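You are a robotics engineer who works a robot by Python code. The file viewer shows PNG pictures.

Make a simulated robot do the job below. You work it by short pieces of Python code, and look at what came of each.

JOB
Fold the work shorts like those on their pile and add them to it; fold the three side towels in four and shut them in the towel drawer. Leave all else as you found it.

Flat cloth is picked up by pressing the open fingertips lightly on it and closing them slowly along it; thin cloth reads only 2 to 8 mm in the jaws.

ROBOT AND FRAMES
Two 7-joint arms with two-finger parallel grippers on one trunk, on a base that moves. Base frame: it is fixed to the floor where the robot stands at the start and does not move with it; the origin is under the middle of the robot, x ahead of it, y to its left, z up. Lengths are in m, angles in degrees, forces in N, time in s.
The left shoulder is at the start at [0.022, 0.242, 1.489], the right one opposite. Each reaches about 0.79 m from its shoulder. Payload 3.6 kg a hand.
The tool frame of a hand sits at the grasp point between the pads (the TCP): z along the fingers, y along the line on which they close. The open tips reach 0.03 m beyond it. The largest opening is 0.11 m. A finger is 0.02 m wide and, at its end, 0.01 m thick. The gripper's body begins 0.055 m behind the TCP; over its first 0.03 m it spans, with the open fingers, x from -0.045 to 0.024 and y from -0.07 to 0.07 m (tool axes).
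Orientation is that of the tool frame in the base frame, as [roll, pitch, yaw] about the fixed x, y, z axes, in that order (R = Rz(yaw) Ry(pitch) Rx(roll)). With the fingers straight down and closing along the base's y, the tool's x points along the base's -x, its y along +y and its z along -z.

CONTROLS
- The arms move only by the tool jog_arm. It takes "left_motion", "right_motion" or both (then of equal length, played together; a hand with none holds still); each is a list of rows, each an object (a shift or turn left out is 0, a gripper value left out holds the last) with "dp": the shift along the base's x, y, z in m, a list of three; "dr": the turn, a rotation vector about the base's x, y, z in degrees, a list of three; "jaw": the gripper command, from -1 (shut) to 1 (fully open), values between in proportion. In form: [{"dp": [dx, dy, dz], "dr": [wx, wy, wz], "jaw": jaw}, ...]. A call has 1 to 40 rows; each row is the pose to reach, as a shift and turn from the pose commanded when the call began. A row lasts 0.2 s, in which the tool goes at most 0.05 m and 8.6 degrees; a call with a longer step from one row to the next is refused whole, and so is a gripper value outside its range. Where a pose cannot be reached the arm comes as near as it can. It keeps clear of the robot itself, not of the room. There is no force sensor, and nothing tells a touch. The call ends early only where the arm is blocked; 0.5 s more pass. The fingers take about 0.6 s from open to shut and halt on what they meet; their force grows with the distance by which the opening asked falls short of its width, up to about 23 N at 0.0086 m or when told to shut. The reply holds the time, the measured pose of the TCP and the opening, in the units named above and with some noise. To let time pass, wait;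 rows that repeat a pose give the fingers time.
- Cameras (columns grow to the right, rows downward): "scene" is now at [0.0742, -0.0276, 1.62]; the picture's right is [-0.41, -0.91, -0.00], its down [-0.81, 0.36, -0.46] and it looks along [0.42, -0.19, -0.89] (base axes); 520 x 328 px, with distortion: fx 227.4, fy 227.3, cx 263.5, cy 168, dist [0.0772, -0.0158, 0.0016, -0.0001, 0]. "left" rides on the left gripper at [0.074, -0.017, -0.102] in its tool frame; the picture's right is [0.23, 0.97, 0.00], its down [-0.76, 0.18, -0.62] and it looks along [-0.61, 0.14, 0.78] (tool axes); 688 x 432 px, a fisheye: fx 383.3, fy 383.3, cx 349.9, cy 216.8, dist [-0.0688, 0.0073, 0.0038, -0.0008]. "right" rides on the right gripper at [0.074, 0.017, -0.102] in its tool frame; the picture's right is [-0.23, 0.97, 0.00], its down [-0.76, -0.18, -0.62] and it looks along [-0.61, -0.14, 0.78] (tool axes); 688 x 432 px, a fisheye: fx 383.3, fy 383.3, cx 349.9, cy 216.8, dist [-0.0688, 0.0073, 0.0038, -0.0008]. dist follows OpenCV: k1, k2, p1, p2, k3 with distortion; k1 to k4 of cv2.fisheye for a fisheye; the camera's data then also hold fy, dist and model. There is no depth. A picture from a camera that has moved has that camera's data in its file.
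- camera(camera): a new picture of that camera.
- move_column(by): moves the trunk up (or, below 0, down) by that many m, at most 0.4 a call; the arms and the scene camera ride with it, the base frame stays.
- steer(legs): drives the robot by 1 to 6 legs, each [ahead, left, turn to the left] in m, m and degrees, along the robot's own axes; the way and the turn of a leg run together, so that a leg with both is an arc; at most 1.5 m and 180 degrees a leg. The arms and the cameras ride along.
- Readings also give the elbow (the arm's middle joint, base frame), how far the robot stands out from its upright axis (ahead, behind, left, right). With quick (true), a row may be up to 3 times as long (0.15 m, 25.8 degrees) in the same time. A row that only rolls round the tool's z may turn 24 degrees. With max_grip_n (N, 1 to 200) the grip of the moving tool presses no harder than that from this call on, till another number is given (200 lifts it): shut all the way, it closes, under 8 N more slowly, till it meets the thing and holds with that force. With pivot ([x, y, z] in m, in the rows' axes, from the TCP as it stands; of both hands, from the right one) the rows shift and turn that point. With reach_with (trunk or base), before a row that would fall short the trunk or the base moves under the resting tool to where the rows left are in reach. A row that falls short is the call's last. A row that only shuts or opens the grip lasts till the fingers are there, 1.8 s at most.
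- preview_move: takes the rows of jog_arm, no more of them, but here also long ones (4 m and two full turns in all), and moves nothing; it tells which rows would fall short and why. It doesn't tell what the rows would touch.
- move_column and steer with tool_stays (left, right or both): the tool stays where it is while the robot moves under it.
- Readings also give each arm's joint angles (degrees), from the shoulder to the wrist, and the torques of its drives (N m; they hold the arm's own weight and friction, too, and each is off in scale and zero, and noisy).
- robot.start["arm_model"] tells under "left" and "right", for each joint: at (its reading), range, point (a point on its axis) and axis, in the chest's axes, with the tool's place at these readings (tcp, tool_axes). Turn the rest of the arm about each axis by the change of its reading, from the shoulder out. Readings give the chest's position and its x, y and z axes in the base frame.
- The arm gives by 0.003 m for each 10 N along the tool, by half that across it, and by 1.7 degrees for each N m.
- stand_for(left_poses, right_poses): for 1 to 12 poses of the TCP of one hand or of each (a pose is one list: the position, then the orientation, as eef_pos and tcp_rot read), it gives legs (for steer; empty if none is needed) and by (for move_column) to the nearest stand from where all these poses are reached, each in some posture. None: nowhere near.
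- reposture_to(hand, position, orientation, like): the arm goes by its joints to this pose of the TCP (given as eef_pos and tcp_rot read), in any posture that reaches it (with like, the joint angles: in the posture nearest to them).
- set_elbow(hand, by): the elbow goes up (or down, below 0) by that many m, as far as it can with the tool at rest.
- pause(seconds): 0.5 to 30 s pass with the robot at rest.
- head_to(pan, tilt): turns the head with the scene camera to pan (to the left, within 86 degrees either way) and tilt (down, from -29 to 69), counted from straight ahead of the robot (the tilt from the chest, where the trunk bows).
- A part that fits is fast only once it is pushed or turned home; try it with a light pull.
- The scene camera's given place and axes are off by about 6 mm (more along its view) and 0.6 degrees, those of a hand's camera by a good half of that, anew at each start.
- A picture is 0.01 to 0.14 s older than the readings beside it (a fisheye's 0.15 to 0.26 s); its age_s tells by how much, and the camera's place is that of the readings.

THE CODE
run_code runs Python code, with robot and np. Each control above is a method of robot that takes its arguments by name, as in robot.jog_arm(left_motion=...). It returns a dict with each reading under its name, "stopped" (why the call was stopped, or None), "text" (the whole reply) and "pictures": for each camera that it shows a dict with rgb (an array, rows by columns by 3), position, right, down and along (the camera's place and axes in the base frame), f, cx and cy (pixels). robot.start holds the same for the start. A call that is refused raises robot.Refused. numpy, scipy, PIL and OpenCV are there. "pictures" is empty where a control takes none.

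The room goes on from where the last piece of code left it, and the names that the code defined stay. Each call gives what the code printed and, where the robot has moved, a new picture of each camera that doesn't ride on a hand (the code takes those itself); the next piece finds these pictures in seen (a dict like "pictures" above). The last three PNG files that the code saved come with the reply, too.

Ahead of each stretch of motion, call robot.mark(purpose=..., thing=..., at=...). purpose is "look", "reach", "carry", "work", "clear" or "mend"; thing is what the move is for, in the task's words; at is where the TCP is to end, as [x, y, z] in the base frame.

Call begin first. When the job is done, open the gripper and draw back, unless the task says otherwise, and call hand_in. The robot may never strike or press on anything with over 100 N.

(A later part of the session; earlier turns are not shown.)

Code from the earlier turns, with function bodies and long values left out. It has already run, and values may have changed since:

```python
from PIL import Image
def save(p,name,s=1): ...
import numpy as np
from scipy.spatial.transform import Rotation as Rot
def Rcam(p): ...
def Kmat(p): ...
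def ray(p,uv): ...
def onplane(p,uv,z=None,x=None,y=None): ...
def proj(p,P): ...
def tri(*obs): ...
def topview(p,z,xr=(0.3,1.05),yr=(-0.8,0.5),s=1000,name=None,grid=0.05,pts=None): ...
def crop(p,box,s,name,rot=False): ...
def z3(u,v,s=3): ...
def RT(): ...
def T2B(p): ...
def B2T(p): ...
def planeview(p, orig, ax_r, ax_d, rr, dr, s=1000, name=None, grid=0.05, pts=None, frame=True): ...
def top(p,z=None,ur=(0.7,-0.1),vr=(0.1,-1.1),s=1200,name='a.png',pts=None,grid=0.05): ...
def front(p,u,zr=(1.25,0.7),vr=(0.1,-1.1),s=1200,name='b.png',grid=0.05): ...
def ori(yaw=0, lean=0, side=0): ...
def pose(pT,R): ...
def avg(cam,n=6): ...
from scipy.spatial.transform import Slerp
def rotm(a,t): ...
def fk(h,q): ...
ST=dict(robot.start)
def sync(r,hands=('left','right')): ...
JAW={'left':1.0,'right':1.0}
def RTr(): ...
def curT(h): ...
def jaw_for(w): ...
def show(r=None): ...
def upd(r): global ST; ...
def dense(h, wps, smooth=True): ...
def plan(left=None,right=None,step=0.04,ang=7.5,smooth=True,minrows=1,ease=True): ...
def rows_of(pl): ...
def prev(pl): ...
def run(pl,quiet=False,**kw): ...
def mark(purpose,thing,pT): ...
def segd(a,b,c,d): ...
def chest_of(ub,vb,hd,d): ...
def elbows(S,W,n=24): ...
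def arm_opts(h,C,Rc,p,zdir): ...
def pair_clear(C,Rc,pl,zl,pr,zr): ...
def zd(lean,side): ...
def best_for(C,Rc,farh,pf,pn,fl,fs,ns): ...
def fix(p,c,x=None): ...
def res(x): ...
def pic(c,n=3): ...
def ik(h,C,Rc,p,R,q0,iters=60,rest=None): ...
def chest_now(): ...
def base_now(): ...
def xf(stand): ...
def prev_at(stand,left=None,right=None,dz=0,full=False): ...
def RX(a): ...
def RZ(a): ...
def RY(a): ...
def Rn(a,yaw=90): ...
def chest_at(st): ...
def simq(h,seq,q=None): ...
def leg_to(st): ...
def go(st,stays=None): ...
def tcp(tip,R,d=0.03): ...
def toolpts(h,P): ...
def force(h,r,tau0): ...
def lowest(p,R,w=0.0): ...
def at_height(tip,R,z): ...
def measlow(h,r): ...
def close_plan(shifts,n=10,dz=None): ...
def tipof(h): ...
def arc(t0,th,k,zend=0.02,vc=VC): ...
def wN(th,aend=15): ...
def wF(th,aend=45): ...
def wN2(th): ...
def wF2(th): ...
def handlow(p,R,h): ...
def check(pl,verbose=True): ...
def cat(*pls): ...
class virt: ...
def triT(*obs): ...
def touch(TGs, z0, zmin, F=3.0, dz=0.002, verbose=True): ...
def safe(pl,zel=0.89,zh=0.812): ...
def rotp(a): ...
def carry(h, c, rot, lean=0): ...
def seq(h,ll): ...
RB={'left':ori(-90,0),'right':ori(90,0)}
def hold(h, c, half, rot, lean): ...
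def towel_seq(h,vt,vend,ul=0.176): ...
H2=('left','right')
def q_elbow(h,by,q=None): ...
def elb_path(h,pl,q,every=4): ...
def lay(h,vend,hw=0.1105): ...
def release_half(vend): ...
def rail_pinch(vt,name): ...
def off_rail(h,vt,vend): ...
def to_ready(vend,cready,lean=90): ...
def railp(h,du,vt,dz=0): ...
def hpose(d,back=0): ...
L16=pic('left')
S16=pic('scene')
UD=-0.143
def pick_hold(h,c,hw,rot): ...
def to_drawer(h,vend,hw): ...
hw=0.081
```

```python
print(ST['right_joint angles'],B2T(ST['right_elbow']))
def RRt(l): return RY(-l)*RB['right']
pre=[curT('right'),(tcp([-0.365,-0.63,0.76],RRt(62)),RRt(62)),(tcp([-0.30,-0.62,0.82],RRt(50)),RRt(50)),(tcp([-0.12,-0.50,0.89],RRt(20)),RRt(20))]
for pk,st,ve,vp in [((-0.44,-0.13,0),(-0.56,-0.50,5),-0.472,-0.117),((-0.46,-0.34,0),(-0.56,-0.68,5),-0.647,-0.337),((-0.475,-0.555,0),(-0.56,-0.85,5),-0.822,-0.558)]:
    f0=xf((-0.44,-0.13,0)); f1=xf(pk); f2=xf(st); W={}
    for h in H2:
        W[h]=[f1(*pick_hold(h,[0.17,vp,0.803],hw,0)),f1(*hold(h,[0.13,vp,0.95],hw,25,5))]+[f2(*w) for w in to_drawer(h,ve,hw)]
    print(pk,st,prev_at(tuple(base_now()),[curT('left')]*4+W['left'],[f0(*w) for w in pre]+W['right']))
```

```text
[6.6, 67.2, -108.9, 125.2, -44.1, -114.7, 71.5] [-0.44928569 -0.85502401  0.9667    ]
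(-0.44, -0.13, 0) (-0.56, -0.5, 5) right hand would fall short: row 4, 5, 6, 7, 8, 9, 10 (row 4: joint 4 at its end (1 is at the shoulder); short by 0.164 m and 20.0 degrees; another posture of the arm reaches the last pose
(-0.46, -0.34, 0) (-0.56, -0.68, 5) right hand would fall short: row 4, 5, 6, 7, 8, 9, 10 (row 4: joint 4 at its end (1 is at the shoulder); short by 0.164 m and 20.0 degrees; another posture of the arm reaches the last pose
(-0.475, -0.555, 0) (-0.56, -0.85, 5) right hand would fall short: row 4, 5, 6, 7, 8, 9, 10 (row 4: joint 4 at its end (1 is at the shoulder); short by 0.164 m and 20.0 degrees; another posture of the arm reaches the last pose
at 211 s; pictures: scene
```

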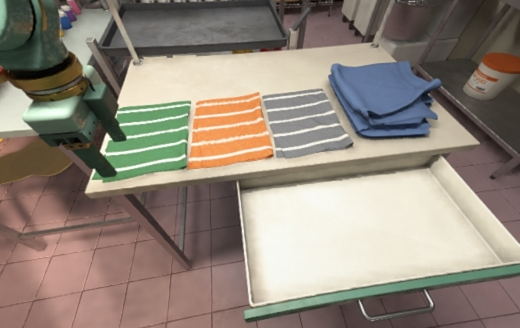

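```python
pre=[curT('right'),(tcp([-0.36,-0.635,0.77],RRt(60)),RRt(60)),(tcp([-0.27,-0.66,0.83],RRt(45)),RRt(45)),(tcp([-0.10,-0.62,0.88],RRt(20)),RRt(20)),(tcp([0.08,-0.42,0.89],RRt(5)),RRt(5))]
for pk,st,ve,vp in [((-0.44,-0.13,0),(-0.56,-0.50,5),-0.472,-0.117),((-0.46,-0.34,0),(-0.56,-0.68,5),-0.647,-0.337),((-0.475,-0.555,0),(-0.56,-0.85,5),-0.822,-0.558)]:
    f0=xf((-0.44,-0.13,0)); f1=xf(pk); f2=xf(st); W={}
    for h in H2:
        W[h]=[f1(*pick_hold(h,[0.17,vp,0.803],hw,0)),f1(*hold(h,[0.13,vp,0.95],hw,25,5))]+[f2(*w) for w in to_drawer(h,ve,hw)]
    print(pk,st,prev_at(tuple(base_now()),[curT('left')]*5+W['left'],[f0(*w) for w in pre]+W['right']))
```

```text
(-0.44, -0.13, 0) (-0.56, -0.5, 5) right hand would fall short: row 5, 6 (row 5: joint 2, 7 at its end (1 is at the shoulder); short by 0.252 m and 15.0 degrees; another posture of the arm reaches the last pose
(-0.46, -0.34, 0) (-0.56, -0.68, 5) right hand would fall short: row 5, 6 (row 5: joint 2, 7 at its end (1 is at the shoulder); short by 0.252 m and 15.0 degrees; another posture of the arm reaches the last pose
(-0.475, -0.555, 0) (-0.56, -0.85, 5) right hand would fall short: row 5, 6 (row 5: joint 2, 7 at its end (1 is at the shoulder); short by 0.252 m and 15.0 degrees; another posture of the arm reaches the last pose
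at 211 s; pictures: scene
```

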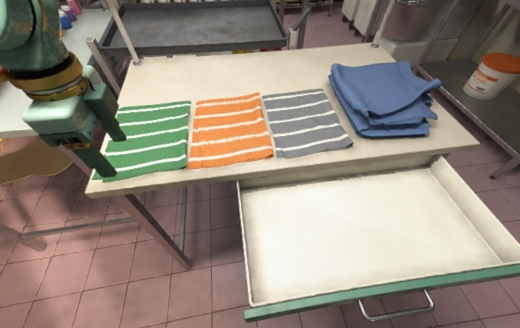

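```python
b0=tuple(base_now().round(3).tolist()); G=(-0.44,-0.13,0)
def T_(t,l,yaw=0): R=RZ(yaw)*RRt(l); return tcp(t,R),R
def trace(seq):
    q=np.array(ST['right_joint angles'])
    for st,(p,R) in seq:
        C,Rc=chest_at(st); t,Rt,_,_=fk('right',q); p0=Rc@t+C; sl=Slerp([0,1],Rot.concatenate([Rot.from_matrix(Rc@Rt),R]))
        for s in np.linspace(0.05,1,20): q,e,pts=ik('right',C,Rc,p0+(np.array(p)-p0)*s,sl(s).as_matrix(),q)
        print('  ',np.round(p,2),q.round(0),'e%.3f'%e,'elb',pts[3].round(2),'wr',pts[5].round(2))
print('A'); trace([(G,w) for w in pre])
print('B here, low wrist'); trace([(b0,T_([-0.36,-0.63,0.785],80)),(b0,T_([-0.2,-0.63,0.815],85)),(b0,T_([-0.03,-0.62,0.865],70)),(b0,T_([0.05,-0.55,0.89],25)),(b0,T_([0.06,-0.43,0.89],0))])
print('C left stand, low wrist'); trace([(G,curT('right')),(G,T_([-0.36,-0.62,0.80],70,-15)),(G,T_([-0.2,-0.58,0.83],70,-10)),(G,T_([0.0,-0.50,0.88],55)),(G,T_([0.12,-0.35,0.89],20)),(G,T_([0.17,-0.2,0.86],0))])
```

```text
A
   [-0.38 -0.63  0.73] [  -6.   80. -110.   96.  -46. -124.  118.] e0.000 elb [-0.38 -0.67  1.04] wr [-0.55 -0.63  0.81]
   [-0.39 -0.64  0.78] [  -7.   90. -112.  106.  -48. -126.  119.] e0.000 elb [-0.36 -0.68  1.09] wr [-0.55 -0.63  0.88]
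   [-0.29 -0.66  0.85] [-14. 121. -94. 125. -65. -88. 112.] e0.000 elb [-0.28 -0.65  1.24] wr [-0.43 -0.66  0.99]
   [-0.11 -0.62  0.91] [   3.  145.  -51.  131. -135.   -7.  170.] e0.002 elb [-0.28 -0.57  1.35] wr [-0.18 -0.62  1.09]
   [ 0.08 -0.42  0.92] [-32. 145.  22. 106. -75.  54. 115.] e0.000 elb [-0.14 -0.54  1.28] wr [ 0.06 -0.42  1.11]
B here, low wrist
   [-0.39 -0.63  0.79] [  -1.   67. -106.  125.  -53. -133.   80.] e0.000 elb [-0.47 -0.85  0.97] wr [-0.58 -0.63  0.82]
   [-0.23 -0.63  0.82] [  23.   74. -100.  135.  -48. -109.   64.] e0.000 elb [-0.41 -0.87  1.  ] wr [-0.42 -0.63  0.83]
   [-0.06 -0.62  0.88] [ 56.  75. -85. 140.  -2. -79.  31.] e0.000 elb [-0.35 -0.87  1.04] wr [-0.24 -0.62  0.94]
   [ 0.04 -0.55  0.92] [  89.   48.  -77.  111.   92. -101.    3.] e0.000 elb [-0.2  -0.79  1.06] wr [-0.04 -0.55  1.09]
   [ 0.06 -0.43  0.92] [  98.   20.  -83.   76.  123. -116.    5.] e0.000 elb [-0.13 -0.65  1.09] wr [ 0.06 -0.43  1.11]
C left stand, low wrist
   [-0.38 -0.63  0.73] [  -6.   80. -110.   96.  -46. -124.  118.] e0.000 elb [-0.38 -0.67  1.04] wr [-0.55 -0.63  0.81]
   [-0.39 -0.61  0.81] [ -19.   85. -102.  114.  -17. -159.  140.] e0.000 elb [-0.38 -0.68  1.07] wr [-0.56 -0.57  0.88]
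   [-0.23 -0.58  0.84] [  -8.  103.  -86.  136.  -42. -114.   97.] e0.000 elb [-0.33 -0.68  1.15] wr [-0.4  -0.54  0.91]
   [-0.02 -0.5   0.9 ] [-12. 123. -27. 142. -10. -56.  63.] e0.016 elb [-0.25 -0.64  1.25] wr [-0.17 -0.51  1.  ]
   [ 0.11 -0.35  0.92] [-41. 145.  38. 111. 103. -53.  -6.] e0.000 elb [-0.12 -0.53  1.25] wr [ 0.04 -0.35  1.1 ]
   [ 0.17 -0.2   0.89] [-64. 145.  69.  97. 120. -77.  -9.] e0.110 elb [-0.08 -0.53  1.17] wr [ 0.09 -0.3   1.1 ]
at 211 s; pictures: none, as the robot has not moved
```

```python
p=pic('scene'); save(p,'s.png',2)
show()
```

```text
t 210.7 stopped None
left T [-0.0388 -0.1399  0.98  ] err [-0.3 -0.1  0.5] z [-0. -0. -1.] y [ 1.    0.01 -0.  ] w 0.0698 elb [-0.19  0.11  1.15]
   q [111.6, 44.0, -91.1, 108.4, 135.5, -113.6, 12.1] tau [13.52, -0.7, 7.44, -0.23, 0.0, -0.05, 0.05]
right T [-0.3834 -0.6282  0.7237] err [ 0.5 -1.2 -1.8] z [ 0.88  0.   -0.47] y [-0.47 -0.   -0.88] w 0.0 elb [-0.45 -0.86  0.97]
   q [6.6, 67.2, -108.9, 125.2, -44.1, -114.7, 71.5] tau [-2.57, 5.46, -2.02, 5.87, -0.65, -0.65, 0.04]
base T [-0.526 -0.336] 0.1 chest [-0.449 -0.334  1.117] bow 12.5 out [0.545, 0.301, 0.5, 0.588] trunk [-0.231, 0.532]
at 211 s; pictures: s.png
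```

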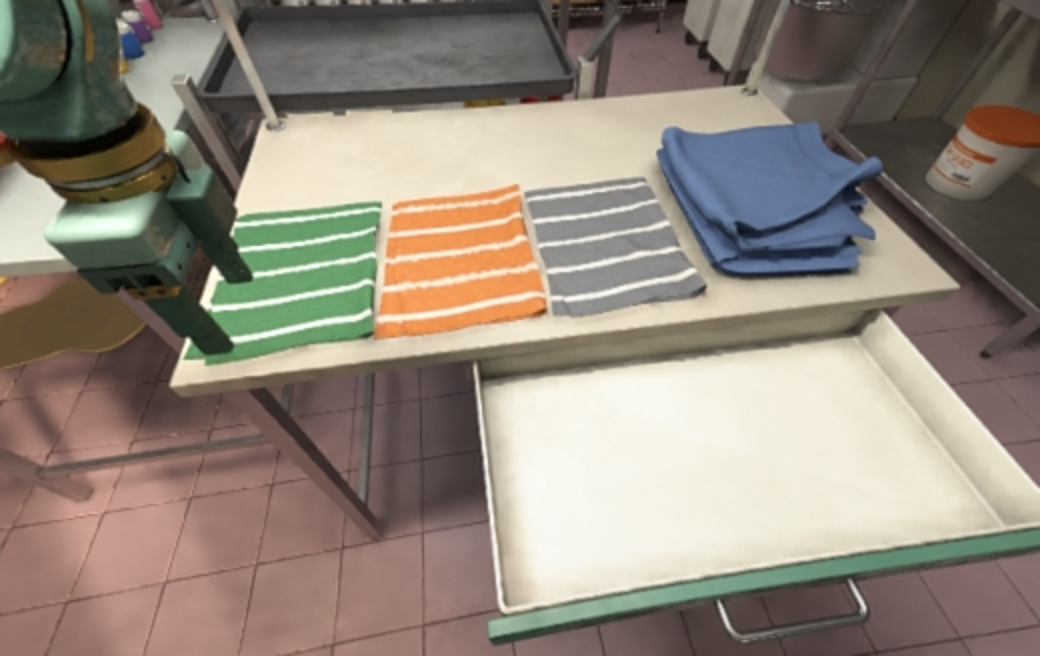

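```python
print(curT('right'),tipof('right'),JAW)
```

```text
(array([-0.38389306, -0.627     ,  0.72545049]), Rotation.from_matrix(array([[-3.60822483e-16, -4.69471563e-01,  8.82947593e-01],
                            [-1.00000000e+00,  5.27355937e-16, -1.11022302e-16],
                            [-3.88578059e-16, -8.82947593e-01, -4.69471563e-01]]))) [-0.35740463 -0.627       0.71136634] {'left': 0.27272727272727293, 'right': -1.0}
at 211 s; pictures: none, as the robot has not moved
```

```python
j6=jaw_for(0.06)
pL,RL=curT('left')
Lend=hold('left',[0.06,-0.335,0.89],0.09,0,0)
Rw=[T_([-0.365,-0.63,0.795],80)+(-1.0,),T_([-0.22,-0.63,0.85],85)+(-1.0,),T_([-0.03,-0.62,0.88],70)+(-0.6,),T_([0.05,-0.54,0.895],25)+(j6,),T_([0.06,-0.425,0.89],0)+(j6,)]
Lw=[(pL,RL,j6)]*3+[((pL+Lend[0])/2+[0,0,0.005],RL,j6),Lend+(j6,)]
pl=plan(left=Lw,right=Rw)
print(prev(pl)); check(pl)
def handpts(p,R,h):
    M=R.as_matrix(); s=-1 if h=='left' else 1
    P=[[x,y,z] for x in(-0.045,0.024) for y in(-0.07,0.07) for z in(-0.055,-0.085)]+[[x,s*0.017+y,z] for x in(0.06,0.095) for y in(-0.018,0.018) for z in(-0.095,-0.125)]+[[x,y,-0.19] for x in(-0.05,0.05) for y in(-0.05,0.05)]+[[x,y,0.03] for x in(-0.01,0.01) for y in(-0.01,0.01)]
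    return np.array(P)@M.T+p
def boxd(Q,lo,hi): return np.linalg.norm(np.maximum(np.maximum(np.array(lo)-Q,Q-np.array(hi)),0),axis=1).min()
for i,(p,R,j) in enumerate(pl['right']):
    Q=handpts(p,R,'right')
    print(i,p.round(3),'panel %.3f'%boxd(Q,[-0.30,-0.93,0.68],[-0.277,-0.325,0.76]),'handle %.3f'%boxd(Q,[-0.338,-0.70,0.712],[-0.30,-0.56,0.722]),'table %.3f'%boxd(Q,[0,-0.99,0.76],[0.595,0,0.805]),'pile %.3f'%boxd(Q,[0.07,-0.96,0.8],[0.36,-0.68,0.88]))
elb_path('right',pl,np.array(ST['right_joint angles']),2)
```

```text
rows 22 | right hand would fall short: row 8, 9, 10, 11, 12, 13, 14, 15, 16, 17, 18, 19, 20, 21, 22 (row 8: joint 4 at its end (1 is at the shoulder); short by 0.015 m and 1.0 degrees; another posture of the arm reaches the last pose; with reach_with the robot looks for a place from which the rows are in reach)
False
left lowest elbow [-0.125 -0.023  1.11 ] end [-0.13 -0.02  1.11] lowest hand part [-0.01  -0.29   0.975] q end [ 102.   18.  -90.   74.  125. -110.    1.]
right lowest elbow [-0.458 -0.853  0.97 ] end [-0.12 -0.65  1.13] lowest hand part [-0.468 -0.583  0.701] q end [ 107.   19.  -98.   75.  128. -102.   -2.]
0 [-0.389 -0.628  0.743] panel 0.058 handle 0.026 table 0.358 pile 0.434
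1 [-0.394 -0.629  0.774] panel 0.064 handle 0.045 table 0.362 pile 0.435
2 [-0.394 -0.63   0.802] panel 0.072 handle 0.071 table 0.363 pile 0.435
3 [-0.362 -0.63   0.822] panel 0.059 handle 0.086 table 0.332 pile 0.403
4 [-0.325 -0.63   0.834] panel 0.060 handle 0.070 table 0.296 pile 0.366
5 [-0.287 -0.63   0.843] panel 0.052 handle 0.059 table 0.259 pile 0.328
6 [-0.249 -0.63   0.853] panel 0.030 handle 0.066 table 0.222 pile 0.291
7 [-0.21  -0.629  0.862] panel 0.040 handle 0.082 table 0.187 pile 0.253
8 [-0.172 -0.628  0.869] panel 0.057 handle 0.099 table 0.152 pile 0.215
9 [-0.133 -0.626  0.875] panel 0.081 handle 0.125 table 0.119 pile 0.177
10 [-0.095 -0.624  0.882] panel 0.113 handle 0.157 table 0.091 pile 0.141
11 [-0.057 -0.62   0.89 ] panel 0.149 handle 0.191 table 0.073 pile 0.109
12 [-0.037 -0.614  0.897] panel 0.175 handle 0.217 table 0.071 pile 0.095
13 [-0.017 -0.604  0.904] panel 0.202 handle 0.244 table 0.073 pile 0.089
14 [ 0.   -0.59  0.91] panel 0.229 handle 0.272 table 0.078 pile 0.091
15 [ 0.016 -0.574  0.916] panel 0.255 handle 0.296 table 0.082 pile 0.101
16 [ 0.028 -0.558  0.92 ] panel 0.274 handle 0.316 table 0.085 pile 0.116
17 [ 0.037 -0.541  0.922] panel 0.290 handle 0.332 table 0.086 pile 0.130
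18 [ 0.047 -0.513  0.922] panel 0.307 handle 0.350 table 0.086 pile 0.158
19 [ 0.055 -0.48   0.922] panel 0.324 handle 0.370 table 0.085 pile 0.174
20 [ 0.059 -0.444  0.921] panel 0.337 handle 0.390 table 0.085 pile 0.196
21 [ 0.06  -0.425  0.92 ] panel 0.343 handle 0.401 table 0.085 pile 0.210
right [[-0.46, -0.85, 0.97], [-0.47, -0.86, 0.98], [-0.44, -0.87, 1.0], [-0.42, -0.87, 1.02], [-0.39, -0.88, 1.04], [-0.35, -0.87, 1.05], [-0.32, -0.87, 1.07], [-0.27, -0.84, 1.09], [-0.22, -0.81, 1.11], [-0.17, -0.75, 1.13], [-0.13, -0.67, 1.13], [-0.12, -0.65, 1.13]] [ 107.   19.  -98.   75.  128. -102.   -2.] 0.0
at 211 s; pictures: scene
```

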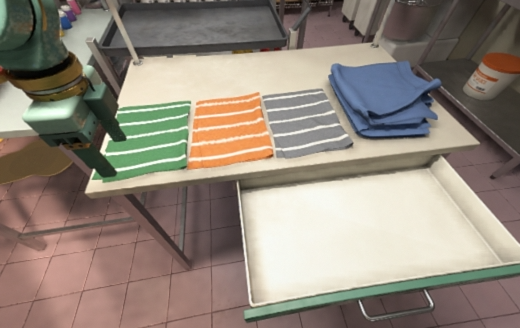

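```python
for y1,y2,y3,vv in [(10,20,15,-0.63),(15,28,20,-0.63),(10,25,20,-0.66),(20,35,25,-0.63)]:
    Rw=[T_([-0.365,-0.63,0.795],80,y1)+(-1.0,),T_([-0.22,vv,0.85],85,y2)+(-1.0,),T_([-0.04,-0.61,0.88],65,y3)+(-0.6,),T_([0.04,-0.53,0.895],25,5)+(j6,),T_([0.06,-0.425,0.89],0)+(j6,)]
    pl=plan(left=Lw,right=Rw)
    print(y1,y2,y3,vv,prev(pl)); check(pl)
    print(' panel',min(boxd(handpts(p,R,'right'),[-0.30,-0.93,0.68],[-0.277,-0.325,0.76]) for p,R,j in pl['right']))
```

```text
rows 22 | every row is in reach
10 20 15 -0.63 True
left lowest elbow [-0.125 -0.022  1.11 ] end [-0.13 -0.02  1.11] lowest hand part [-0.01  -0.29   0.975] q end [ 102.   18.  -90.   74.  125. -110.    1.]
right lowest elbow [-0.454 -0.855  0.974] end [-0.12 -0.65  1.09] lowest hand part [-0.467 -0.655  0.7  ] q end [  98.   19.  -83.   75.  123. -116.    5.]
 panel 0.027965609683404696
rows 22 | every row is in reach
15 28 20 -0.63 True
left lowest elbow [-0.125 -0.023  1.11 ] end [-0.13 -0.02  1.11] lowest hand part [-0.01  -0.29   0.975] q end [ 102.   18.  -90.   74.  125. -110.    1.]
right lowest elbow [-0.453 -0.856  0.976] end [-0.13 -0.65  1.08] lowest hand part [-0.466 -0.656  0.699] q end [  95.   18.  -79.   75.  122. -119.    6.]
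 panel 0.027481253316835857
rows 22 | every row is in reach
10 25 20 -0.66 True
left lowest elbow [-0.125 -0.023  1.11 ] end [-0.13 -0.02  1.11] lowest hand part [-0.01  -0.29   0.975] q end [ 102.   18.  -90.   74.  125. -110.    1.]
right lowest elbow [-0.455 -0.855  0.973] end [-0.13 -0.64  1.07] lowest hand part [-0.467 -0.654  0.7  ] q end [  94.   18.  -76.   75.  121. -122.    7.]
 panel 0.025995011578495982
rows 23 | every row is in reach
20 35 25 -0.63 True
left lowest elbow [-0.125 -0.022  1.11 ] end [-0.13 -0.02  1.11] lowest hand part [-0.01  -0.29   0.975] q end [ 102.   18.  -90.   74.  125. -110.    1.]
right lowest elbow [-0.452 -0.856  0.976] end [-0.13 -0.65  1.08] lowest hand part [-0.466 -0.657  0.697] q end [  95.   18.  -78.   75.  121. -121.    7.]
 panel 0.025246457548880663
at 211 s; pictures: scene
```

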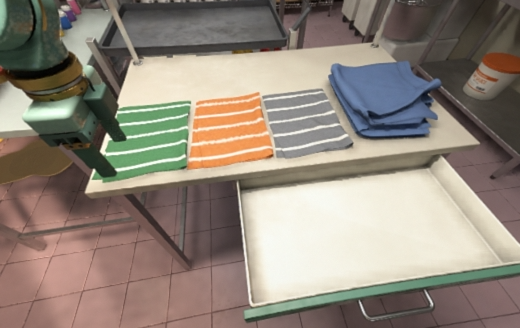

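```python
y1,y2,y3,vv=(10,20,15,-0.63)
Rw=[T_([-0.365,-0.63,0.795],80,y1)+(-1.0,),T_([-0.22,vv,0.855],85,y2+2)+(-1.0,),T_([-0.04,-0.61,0.88],65,y3)+(-0.6,),T_([0.04,-0.53,0.895],25,5)+(j6,),T_([0.06,-0.425,0.89],0)+(j6,)]
pl=plan(left=Lw,right=Rw)
if prev(pl):
    mark('reach','green side towel',[0.171,-0.198,0.83])
    r=run(pl)
    pr=pic('right'); pl_=pic('left'); ps=pic('scene')
    save(pr,'r.png',1.5); save(pl_,'l.png',1.5)
    top(pl_,z=0.803,ur=(0.36,-0.03),vr=(0.03,-0.5),s=1800,name='t.png')
```

```text
rows 22 | every row is in reach
t 215.6 stopped None
left T [ 0.0586 -0.2469  0.9194] err [-1.4 -1.9 -0.6] z [-0.01  0.   -1.  ] y [ 1.   -0.   -0.01] w 0.0595 elb [-0.13 -0.02  1.11]
   q [101.9, 17.5, -89.9, 74.0, 125.0, -109.5, 1.4] tau [17.53, 0.48, 7.28, 0.73, -0.09, 0.02, 0.08]
right T [ 0.0609 -0.4253  0.9192] err [ 0.9 -0.3 -0.8] z [-0. -0. -1.] y [-1. -0.  0.] w 0.06 elb [-0.13 -0.64  1.09]
   q [95.6, 18.6, -79.7, 75.0, 121.6, -118.4, 5.5] tau [18.09, -0.12, 6.75, 1.11, -0.02, -0.03, 0.01]
base T [-0.526 -0.336] 0.1 chest [-0.449 -0.333  1.119] bow 12.5 out [0.644, 0.301, 0.372, 0.385] trunk [-0.231, 0.532]
at 216 s; pictures: scene, r.png, l.png, t.png
```

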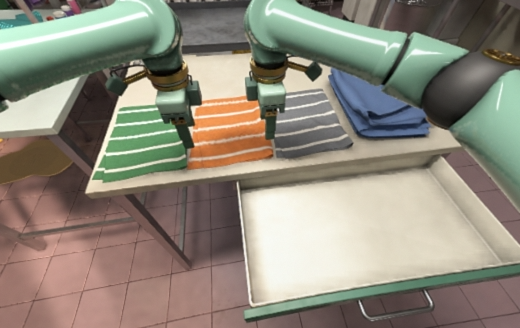

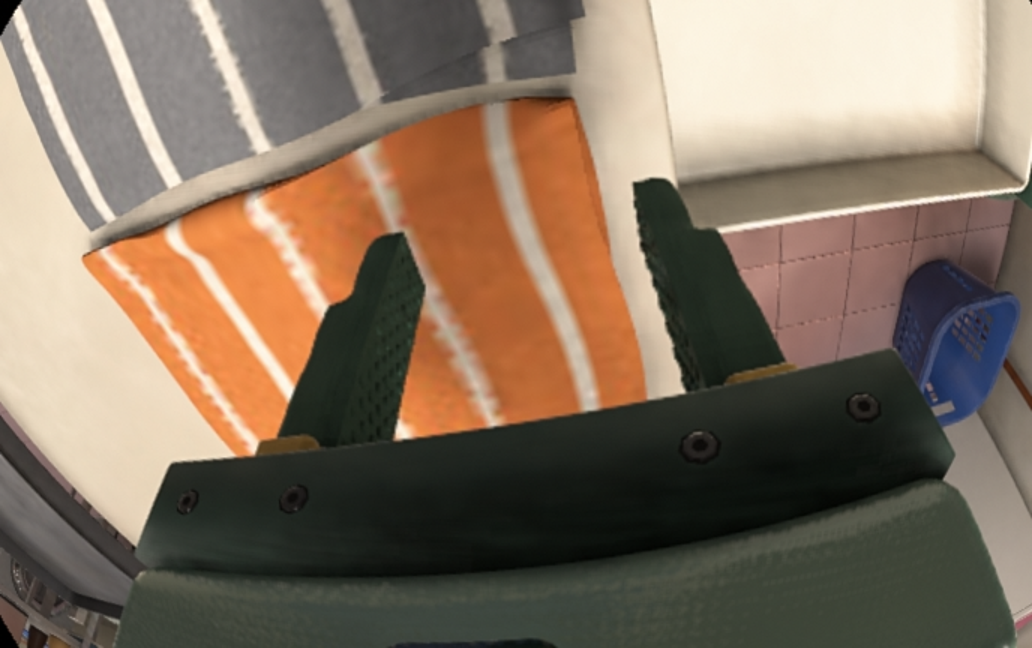

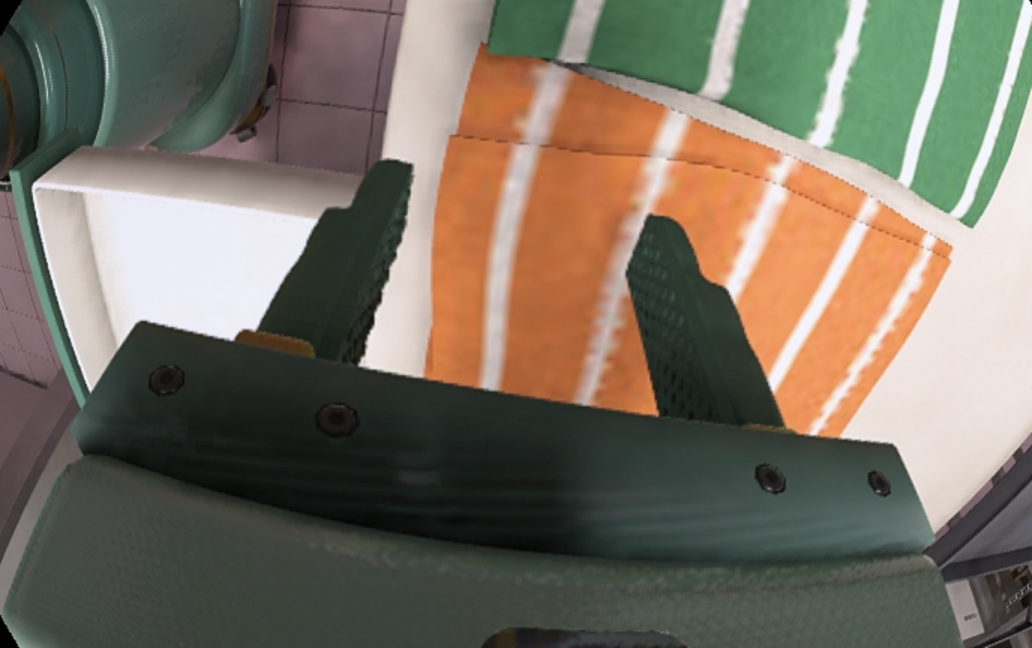

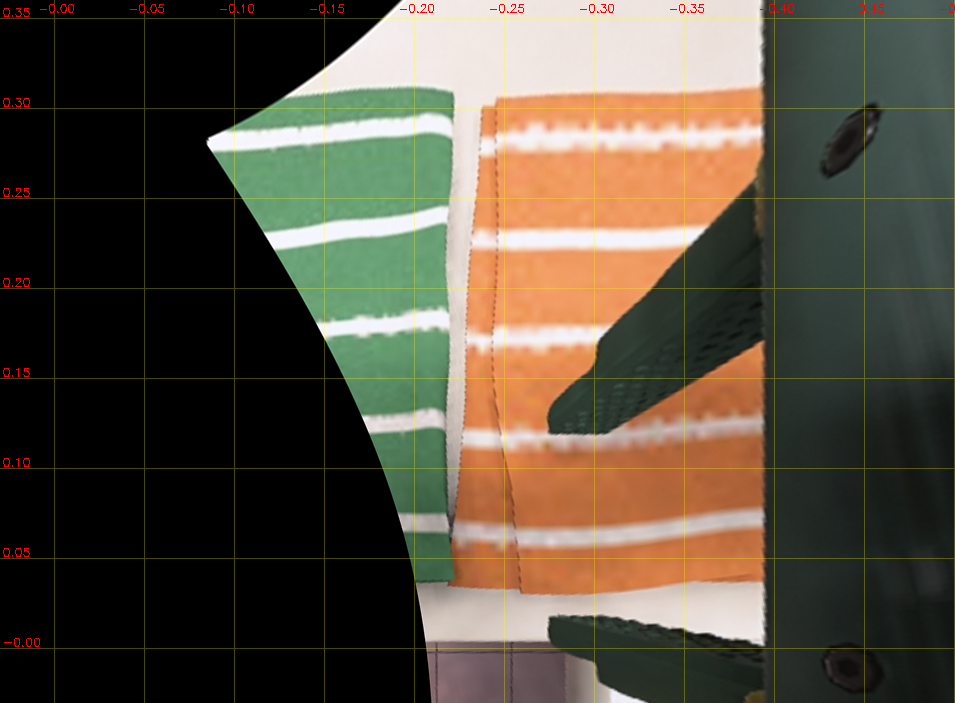

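```python
mark('reach','green side towel',[0.146,-0.219,0.92])
r=go((-0.44,-0.13,0))
pr=pic('right'); pl_=pic('left')
top(pl_,z=0.803,ur=(0.36,-0.03),vr=(0.05,-0.3),s=1800,name='l.png',pts=[(0.165,-0.036),(0.171,-0.198)])
top(pr,z=0.803,ur=(0.36,-0.03),vr=(0.05,-0.3),s=1800,name='r.png',pts=[(0.165,-0.036),(0.171,-0.198)])
```

```text
leg [ 0.086  0.206 -0.1  ] stopped None
t 217.7 stopped None
left T [ 0.1453 -0.0434  0.9208] err [0. 0. 0.] z [-0.  0. -1.] y [ 1. -0. -0.] w 0.0595 elb [-0.04  0.18  1.11]
   q [101.9, 17.7, -89.8, 74.2, 124.9, -109.4, 1.4] tau [17.37, -0.19, 6.88, 0.42, -0.08, -0.07, 0.08]
right T [ 0.1449 -0.2211  0.9184] err [0. 0. 0.] z [ 0.  0. -1.] y [-1.  0. -0.] w 0.06 elb [-0.04 -0.44  1.08]
   q [95.5, 18.7, -79.7, 75.2, 121.4, -118.2, 5.4] tau [17.3, 0.02, 7.29, 1.86, -0.06, 0.09, -0.02]
base T [-0.443 -0.127] 0.0 chest [-0.365 -0.129  1.119] bow 12.4 out [0.643, 0.321, 0.373, 0.387] trunk [-0.232, 0.531]
at 218 s; pictures: scene, l.png, r.png
```

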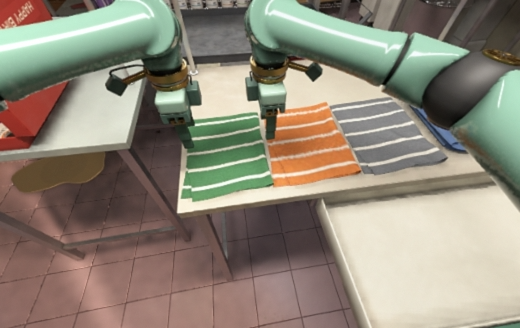

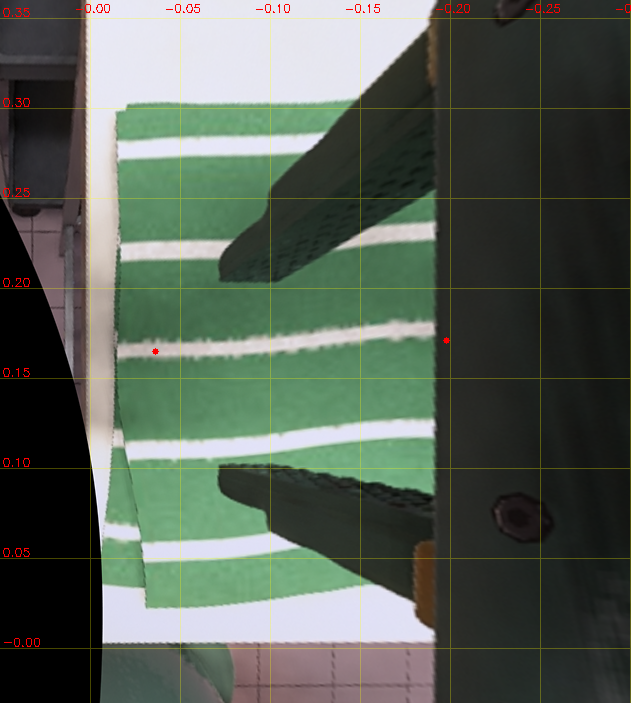

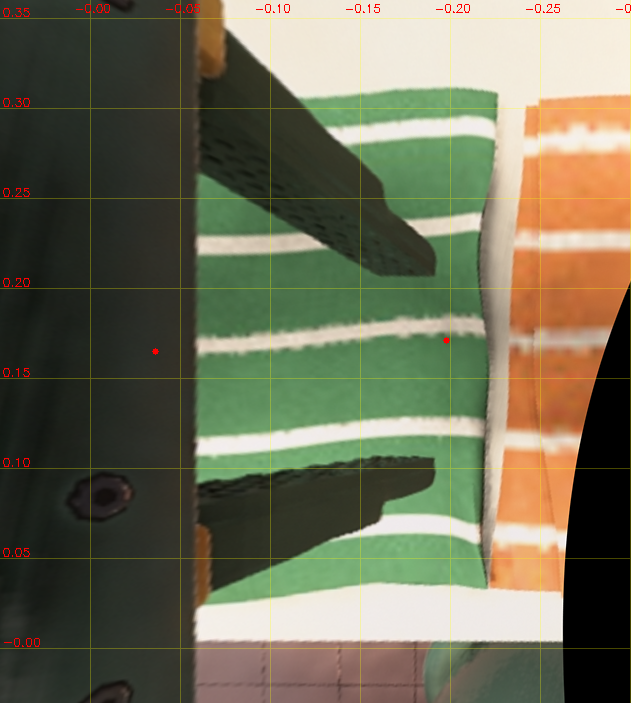

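```python
PT={'left':np.array([0.166,-0.036,0.8]),'right':np.array([0.174,-0.198,0.8])}
def down_plan(PT,z=0.7995,rot=0):
    R={h:RZ(rot)*RB[h] for h in H2}
    p1=plan(**{h:[(at_height(PT[h],R[h],0.835),R[h],j6),(at_height(PT[h],R[h],0.808),R[h],j6)] for h in H2},step=[0.04,0.02],ease=False)
    with virt(p1): p2=plan(**{h:[(at_height(PT[h],R[h],z),R[h],j6)] for h in H2},minrows=2,ease=False)
    return cat(p1,p2)
pl=down_plan(PT)
if safe(pl):
    mark('reach','green side towel',at_height(PT['right'],RB['right'],0.7995))
    TAU={h:np.array(ST[h+'_joint torques']) for h in H2}
    r=run(pl)
    for h in H2: print(h,measlow(h,r),force(h,r,TAU[h]).round(1))
    save(pic('left'),'l.png',1.3); save(pic('right'),'r.png',1.3)
```

```text
rows 6 | every row is in reach
left lowest elbow [-0.042  0.162  1.057] end [-0.04  0.16  1.06] lowest hand part [ 0.096 -0.081  0.885] q end [  92.   14.  -89.   63.  113. -100.  -10.]
right lowest elbow [-0.043 -0.389  1.034] end [-0.04 -0.39  1.03] lowest hand part [ 0.244 -0.153  0.885] q end [  87.    9.  -79.   57.  106. -108.   -9.]
t 219.3 stopped None
left T [ 0.1639 -0.0352  0.8316] err [-2.1  0.8  2.1] z [ 0. -0. -1.] y [ 1. -0.  0.] w 0.0595 elb [-0.04  0.17  1.06]
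   q [91.7, 14.7, -89.1, 64.4, 112.6, -100.9, -9.0] tau [13.66, -0.67, 4.47, 0.97, 0.1, -0.04, 0.01]
right T [ 0.1743 -0.1999  0.8311] err [ 0.3 -1.9  1.6] z [ 0.  0. -1.] y [-1.  0. -0.] w 0.06 elb [-0.04 -0.39  1.04]
   q [86.7, 9.3, -78.4, 57.7, 106.7, -108.1, -8.4] tau [15.7, -0.94, 4.5, 1.65, -0.02, 0.01, -0.02]
base T [-0.443 -0.128] 0.0 chest [-0.364 -0.128  1.119] bow 12.4 out [0.672, 0.321, 0.359, 0.337] trunk [-0.232, 0.531]
left 0.8015722575589446 [2.4 0.3 6.3]
right 0.8010999999999999 [ 0.2 -0.9  4.5]
at 219 s; pictures: scene, l.png, r.png
```

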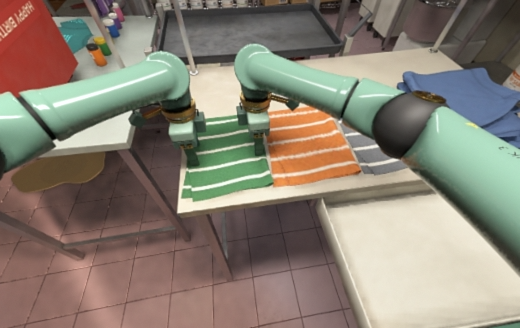

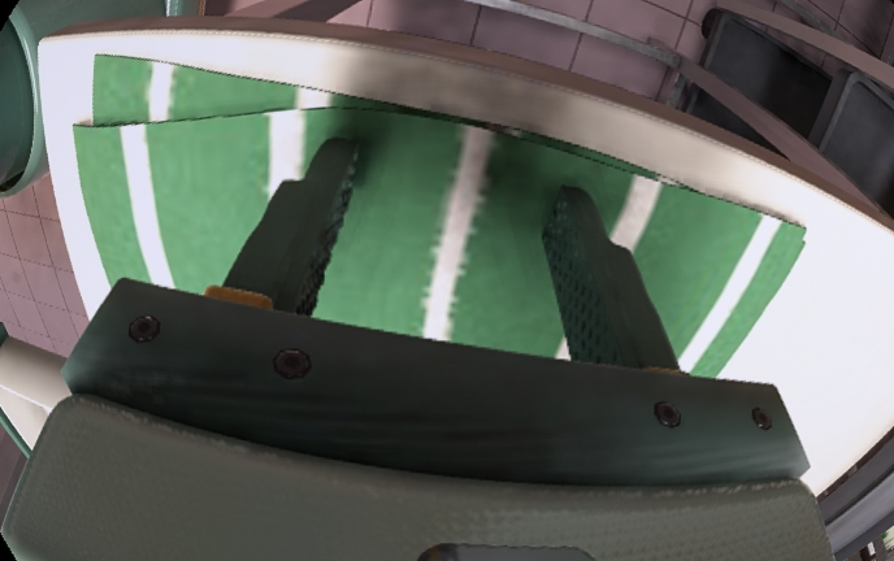

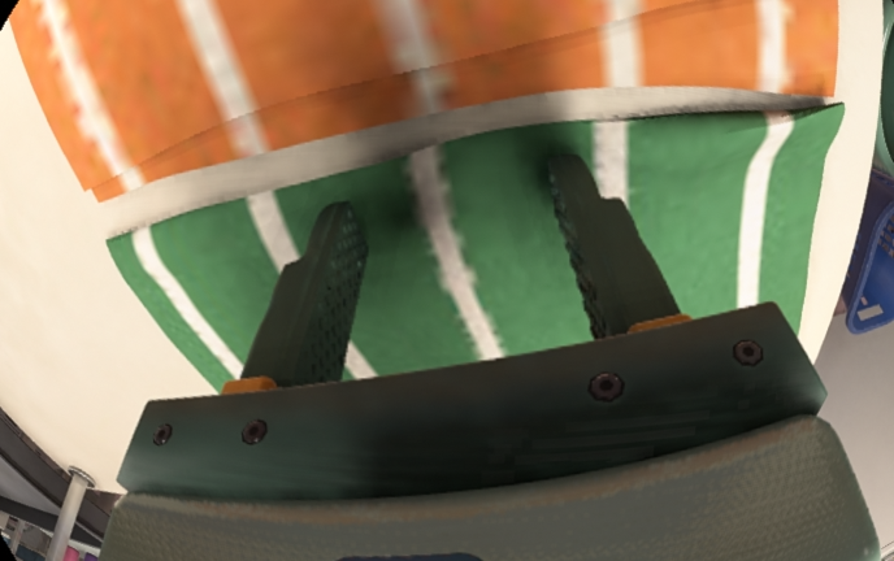

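```python
mark('work','green side towel',curT('right')[0])
r=run(close_plan({'left':[0,0,0],'right':[0,0,0]},n=10))
for h in H2: print(h,measlow(h,r),force(h,r,TAU[h]).round(1))
save(pic('left'),'l.png',1.3); save(pic('right'),'r.png',1.3)
```

```text
t 227.4 stopped None
left T [ 0.1645 -0.0359  0.8317] err [-1.5  0.1  2.2] z [ 0.01 -0.   -1.  ] y [ 1.   -0.01  0.01] w 0.0039 elb [-0.04  0.16  1.06]
   q [91.6, 14.8, -88.9, 64.5, 112.3, -100.7, -9.1] tau [13.48, -0.05, 4.24, 1.17, 0.18, -0.17, 0.06]
right T [ 0.176  -0.1985  0.8329] err [ 2.  -0.5  3.4] z [ 0.01 -0.   -1.  ] y [-1.    0.   -0.01] w 0.0081 elb [-0.04 -0.39  1.04]
   q [86.8, 9.1, -78.5, 57.5, 106.5, -108.1, -8.2] tau [15.62, -0.27, 4.23, 1.5, -0.04, -0.08, 0.04]
base T [-0.443 -0.128] 0.0 chest [-0.364 -0.128  1.119] bow 12.4 out [0.673, 0.321, 0.359, 0.336] trunk [-0.232, 0.531]
left 0.8016411159940404 [ 4.3 -1.1  5.4]
right 0.8028238000307287 [0.8 0.3 4.3]
at 227 s; pictures: scene, l.png, r.png
```

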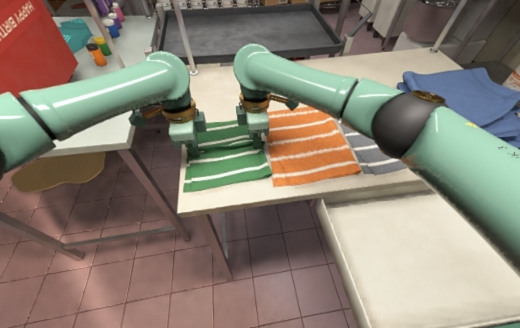

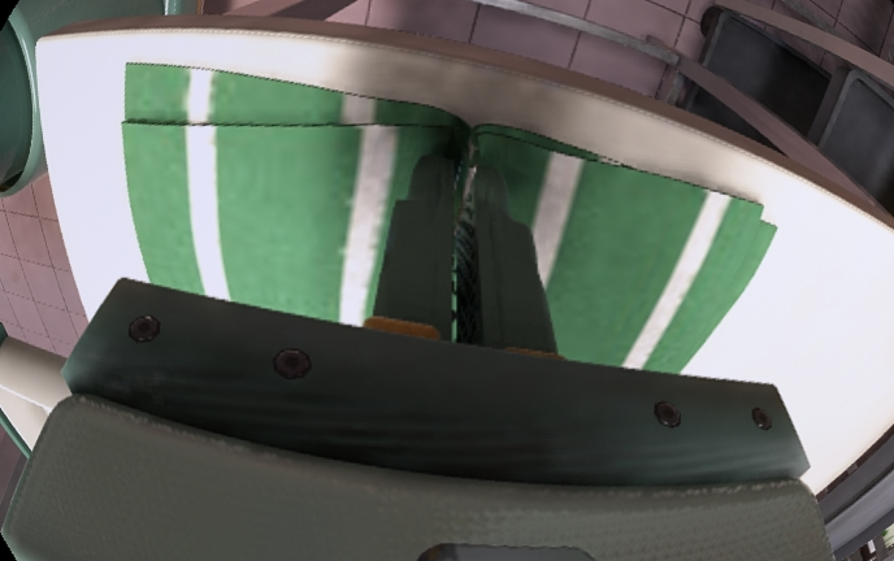

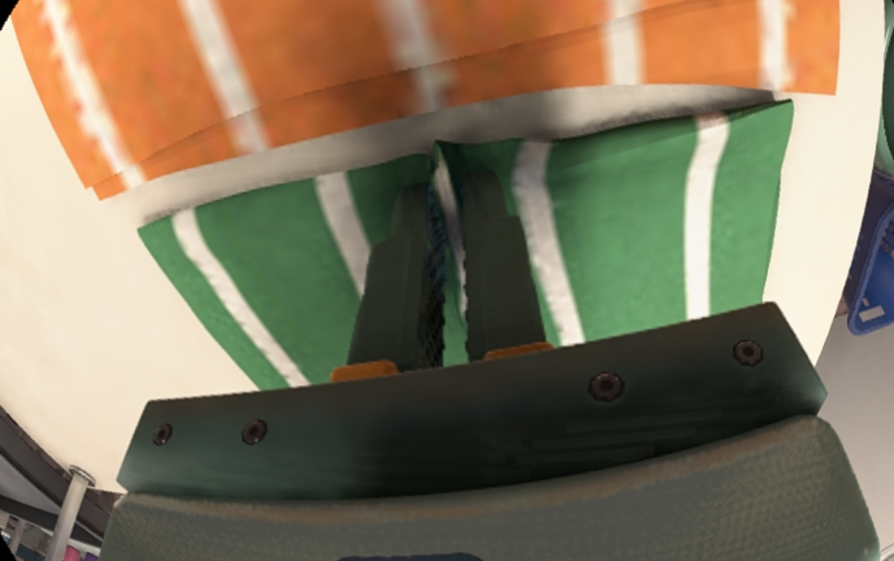

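```python
mark('carry','green side towel',[0.174,-0.198,0.875])
pl=plan(**{h:[(curT(h)[0]+[0,0,0.045],curT(h)[1],-1.0)] for h in H2},step=0.02,ease=False)
r=run(pl)
save(pic('left'),'l.png',1.3); save(pic('right'),'r.png',1.3)
ps=pic('scene'); crop(ps,(150,90,330,230),'s.png',5) if False else None
Image.fromarray(ps['rgb'][90:230,150:330]).resize((900,700),Image.BICUBIC).save('s.png')
```

```text
t 228.4 stopped None
left T [ 0.1654 -0.0361  0.8746] err [-0.6 -0.1  0.1] z [ 0.   -0.01 -1.  ] y [ 1. -0.  0.] w 0.0039 elb [-0.04  0.17  1.08]
   q [95.9, 15.8, -88.1, 66.8, 117.8, -105.8, -5.7] tau [17.95, -0.49, 6.61, 0.79, -0.02, -0.2, 0.03]
right T [ 0.1741 -0.1977  0.8758] err [0.1 0.3 1.3] z [ 0. -0. -1.] y [-1. -0. -0.] w 0.0033 elb [-0.04 -0.4   1.06]
   q [90.8, 10.1, -77.8, 60.4, 112.4, -113.8, -3.7] tau [18.08, -0.09, 5.59, 2.32, -0.08, -0.13, 0.07]
base T [-0.443 -0.128] 0.0 chest [-0.364 -0.128  1.118] bow 12.5 out [0.672, 0.321, 0.365, 0.342] trunk [-0.232, 0.531]
at 228 s; pictures: scene, l.png, r.png, s.png
```

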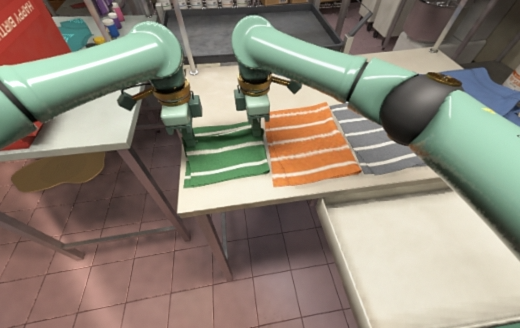

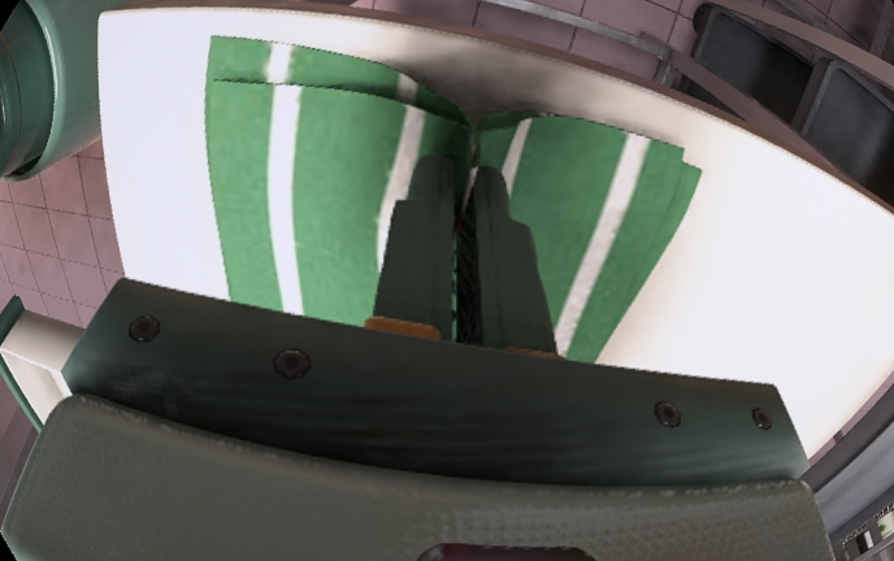

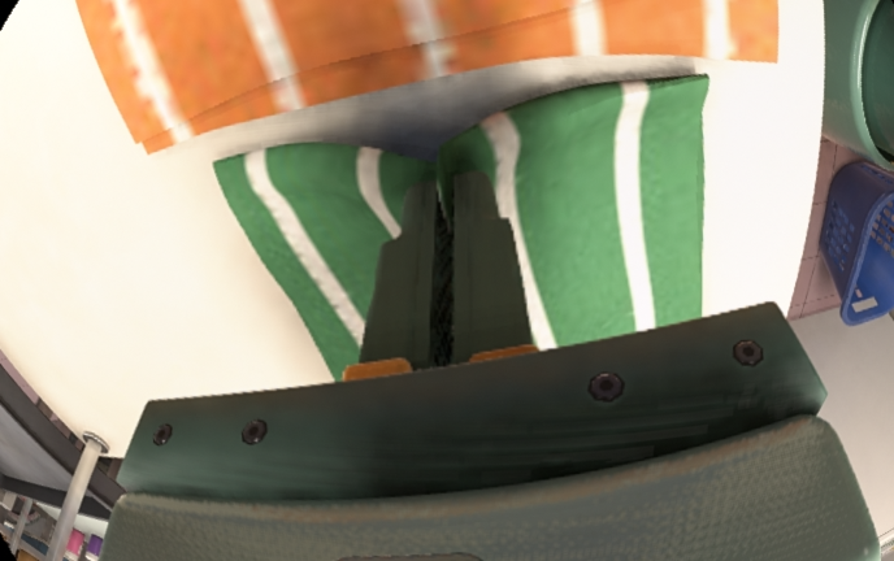

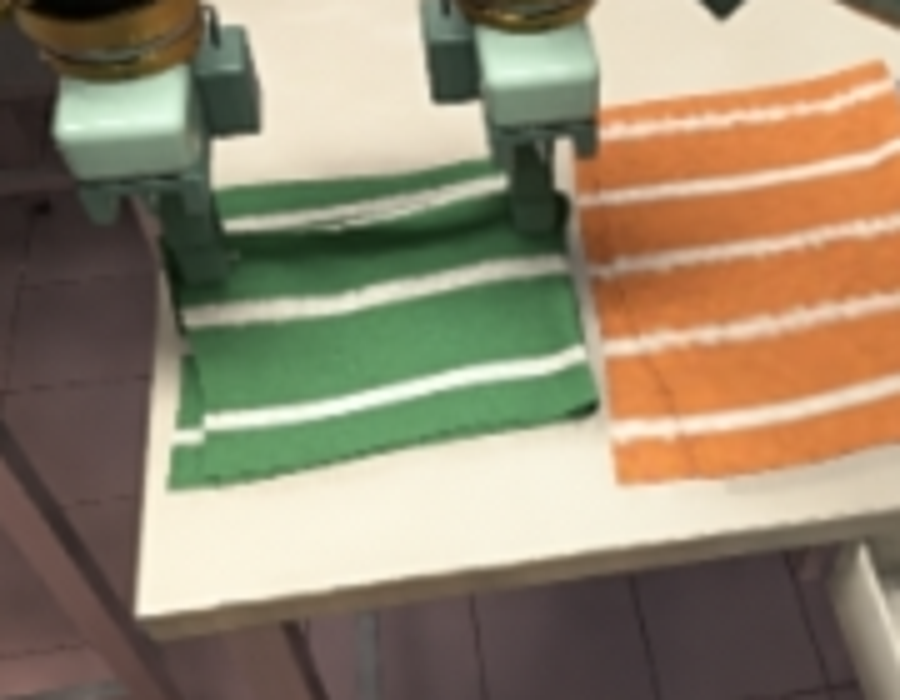

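```python
hw=0.081
def lift_plan(vp):
    return plan(**{h:[hold(h,[0.168,vp,0.915],hw,2,0)+(-1.0,),hold(h,[0.125,vp+0.015,0.96],hw,20,0 if h=='left' else 6)+(-1.0,),hold(h,[0.03,vp+0.055,0.965],hw,62,0 if h=='left' else 18)+(-1.0,)] for h in H2},step=0.035,ang=7)
pl=lift_plan(-0.117)
ok=safe(pl); elb_path('left',pl,np.array(ST['left_joint angles']),3); elb_path('right',pl,np.array(ST['right_joint angles']),3)
def to_drawer2(h,vend,hw):
    L=h=='left'
    return [hold(h,[UD,vend+0.115,0.875],hw,90,3 if L else 25),hold(h,[UD,vend+0.10,0.805],hw,90,8 if L else 25),hold(h,[UD,vend+0.035,0.745],hw,90,16 if L else 20),hold(h,[UD,vend,0.725],hw,90,19)]
with virt(pl):
    f=xf((-0.56,-0.52,5))
print(prev_at((-0.56,-0.52,5),to_drawer2('left',-0.49,hw),to_drawer2('right',-0.49,hw)))
```

```text
rows 13 | every row is in reach
left lowest elbow [-0.038  0.169  1.089] end [-0.09  0.26  1.23] lowest hand part [ 0.096 -0.082  0.946] q end [ 127.   33. -103.  122.  137.  -96.   87.]
right lowest elbow [-0.038 -0.404  1.061] end [-0.04 -0.4   1.06] lowest hand part [ 0.244 -0.153  0.946] q end [  90.   11.  -62.   89.  114. -119.  -40.]
left [[-0.04, 0.17, 1.09], [-0.04, 0.19, 1.14], [-0.06, 0.23, 1.18], [-0.08, 0.25, 1.2], [-0.09, 0.26, 1.23]] [ 127.   33. -103.  122.  137.  -96.   87.] 0.0004
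right [[-0.04, -0.4, 1.07], [-0.03, -0.41, 1.11], [-0.04, -0.42, 1.1], [-0.04, -0.42, 1.08], [-0.04, -0.4, 1.06]] [  90.   11.  -62.   89.  114. -119.  -40.] 0.0002
every row is in reach
at 228 s; pictures: scene
```

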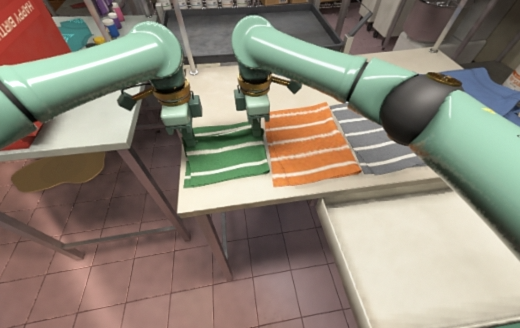

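```python
mark('carry','green side towel',pl['right'][-1][0])
r=run(pl)
ps=pic('scene'); save(ps,'s.png',2)
save(pic('left'),'l.png',1.3); save(pic('right'),'r.png',1.3)
```

```text
t 231.4 stopped None
left T [-0.042  -0.0233  0.9939] err [-0.5  0.7 -1.1] z [ 0.  0. -1.] y [0.46 0.89 0.  ] w 0.0038 elb [-0.09  0.26  1.23]
   q [128.0, 32.7, -103.4, 122.9, 137.2, -95.2, 86.9] tau [11.53, -0.09, 6.57, -1.38, 0.35, -0.03, 0.05]
right T [ 0.0973 -0.1073  0.9934] err [ 0.1  0.9 -0.1] z [ 0.14  0.28 -0.95] y [-0.45 -0.84 -0.31] w 0.0033 elb [-0.04 -0.4   1.06]
   q [90.7, 11.3, -62.9, 89.0, 114.2, -118.5, -40.6] tau [16.38, -0.2, 7.21, 1.71, -0.33, 0.0, -0.03]
base T [-0.443 -0.128] 0.0 chest [-0.364 -0.128  1.118] bow 12.5 out [0.607, 0.321, 0.453, 0.347] trunk [-0.232, 0.531]
at 233 s; pictures: scene, s.png, l.png, r.png
```

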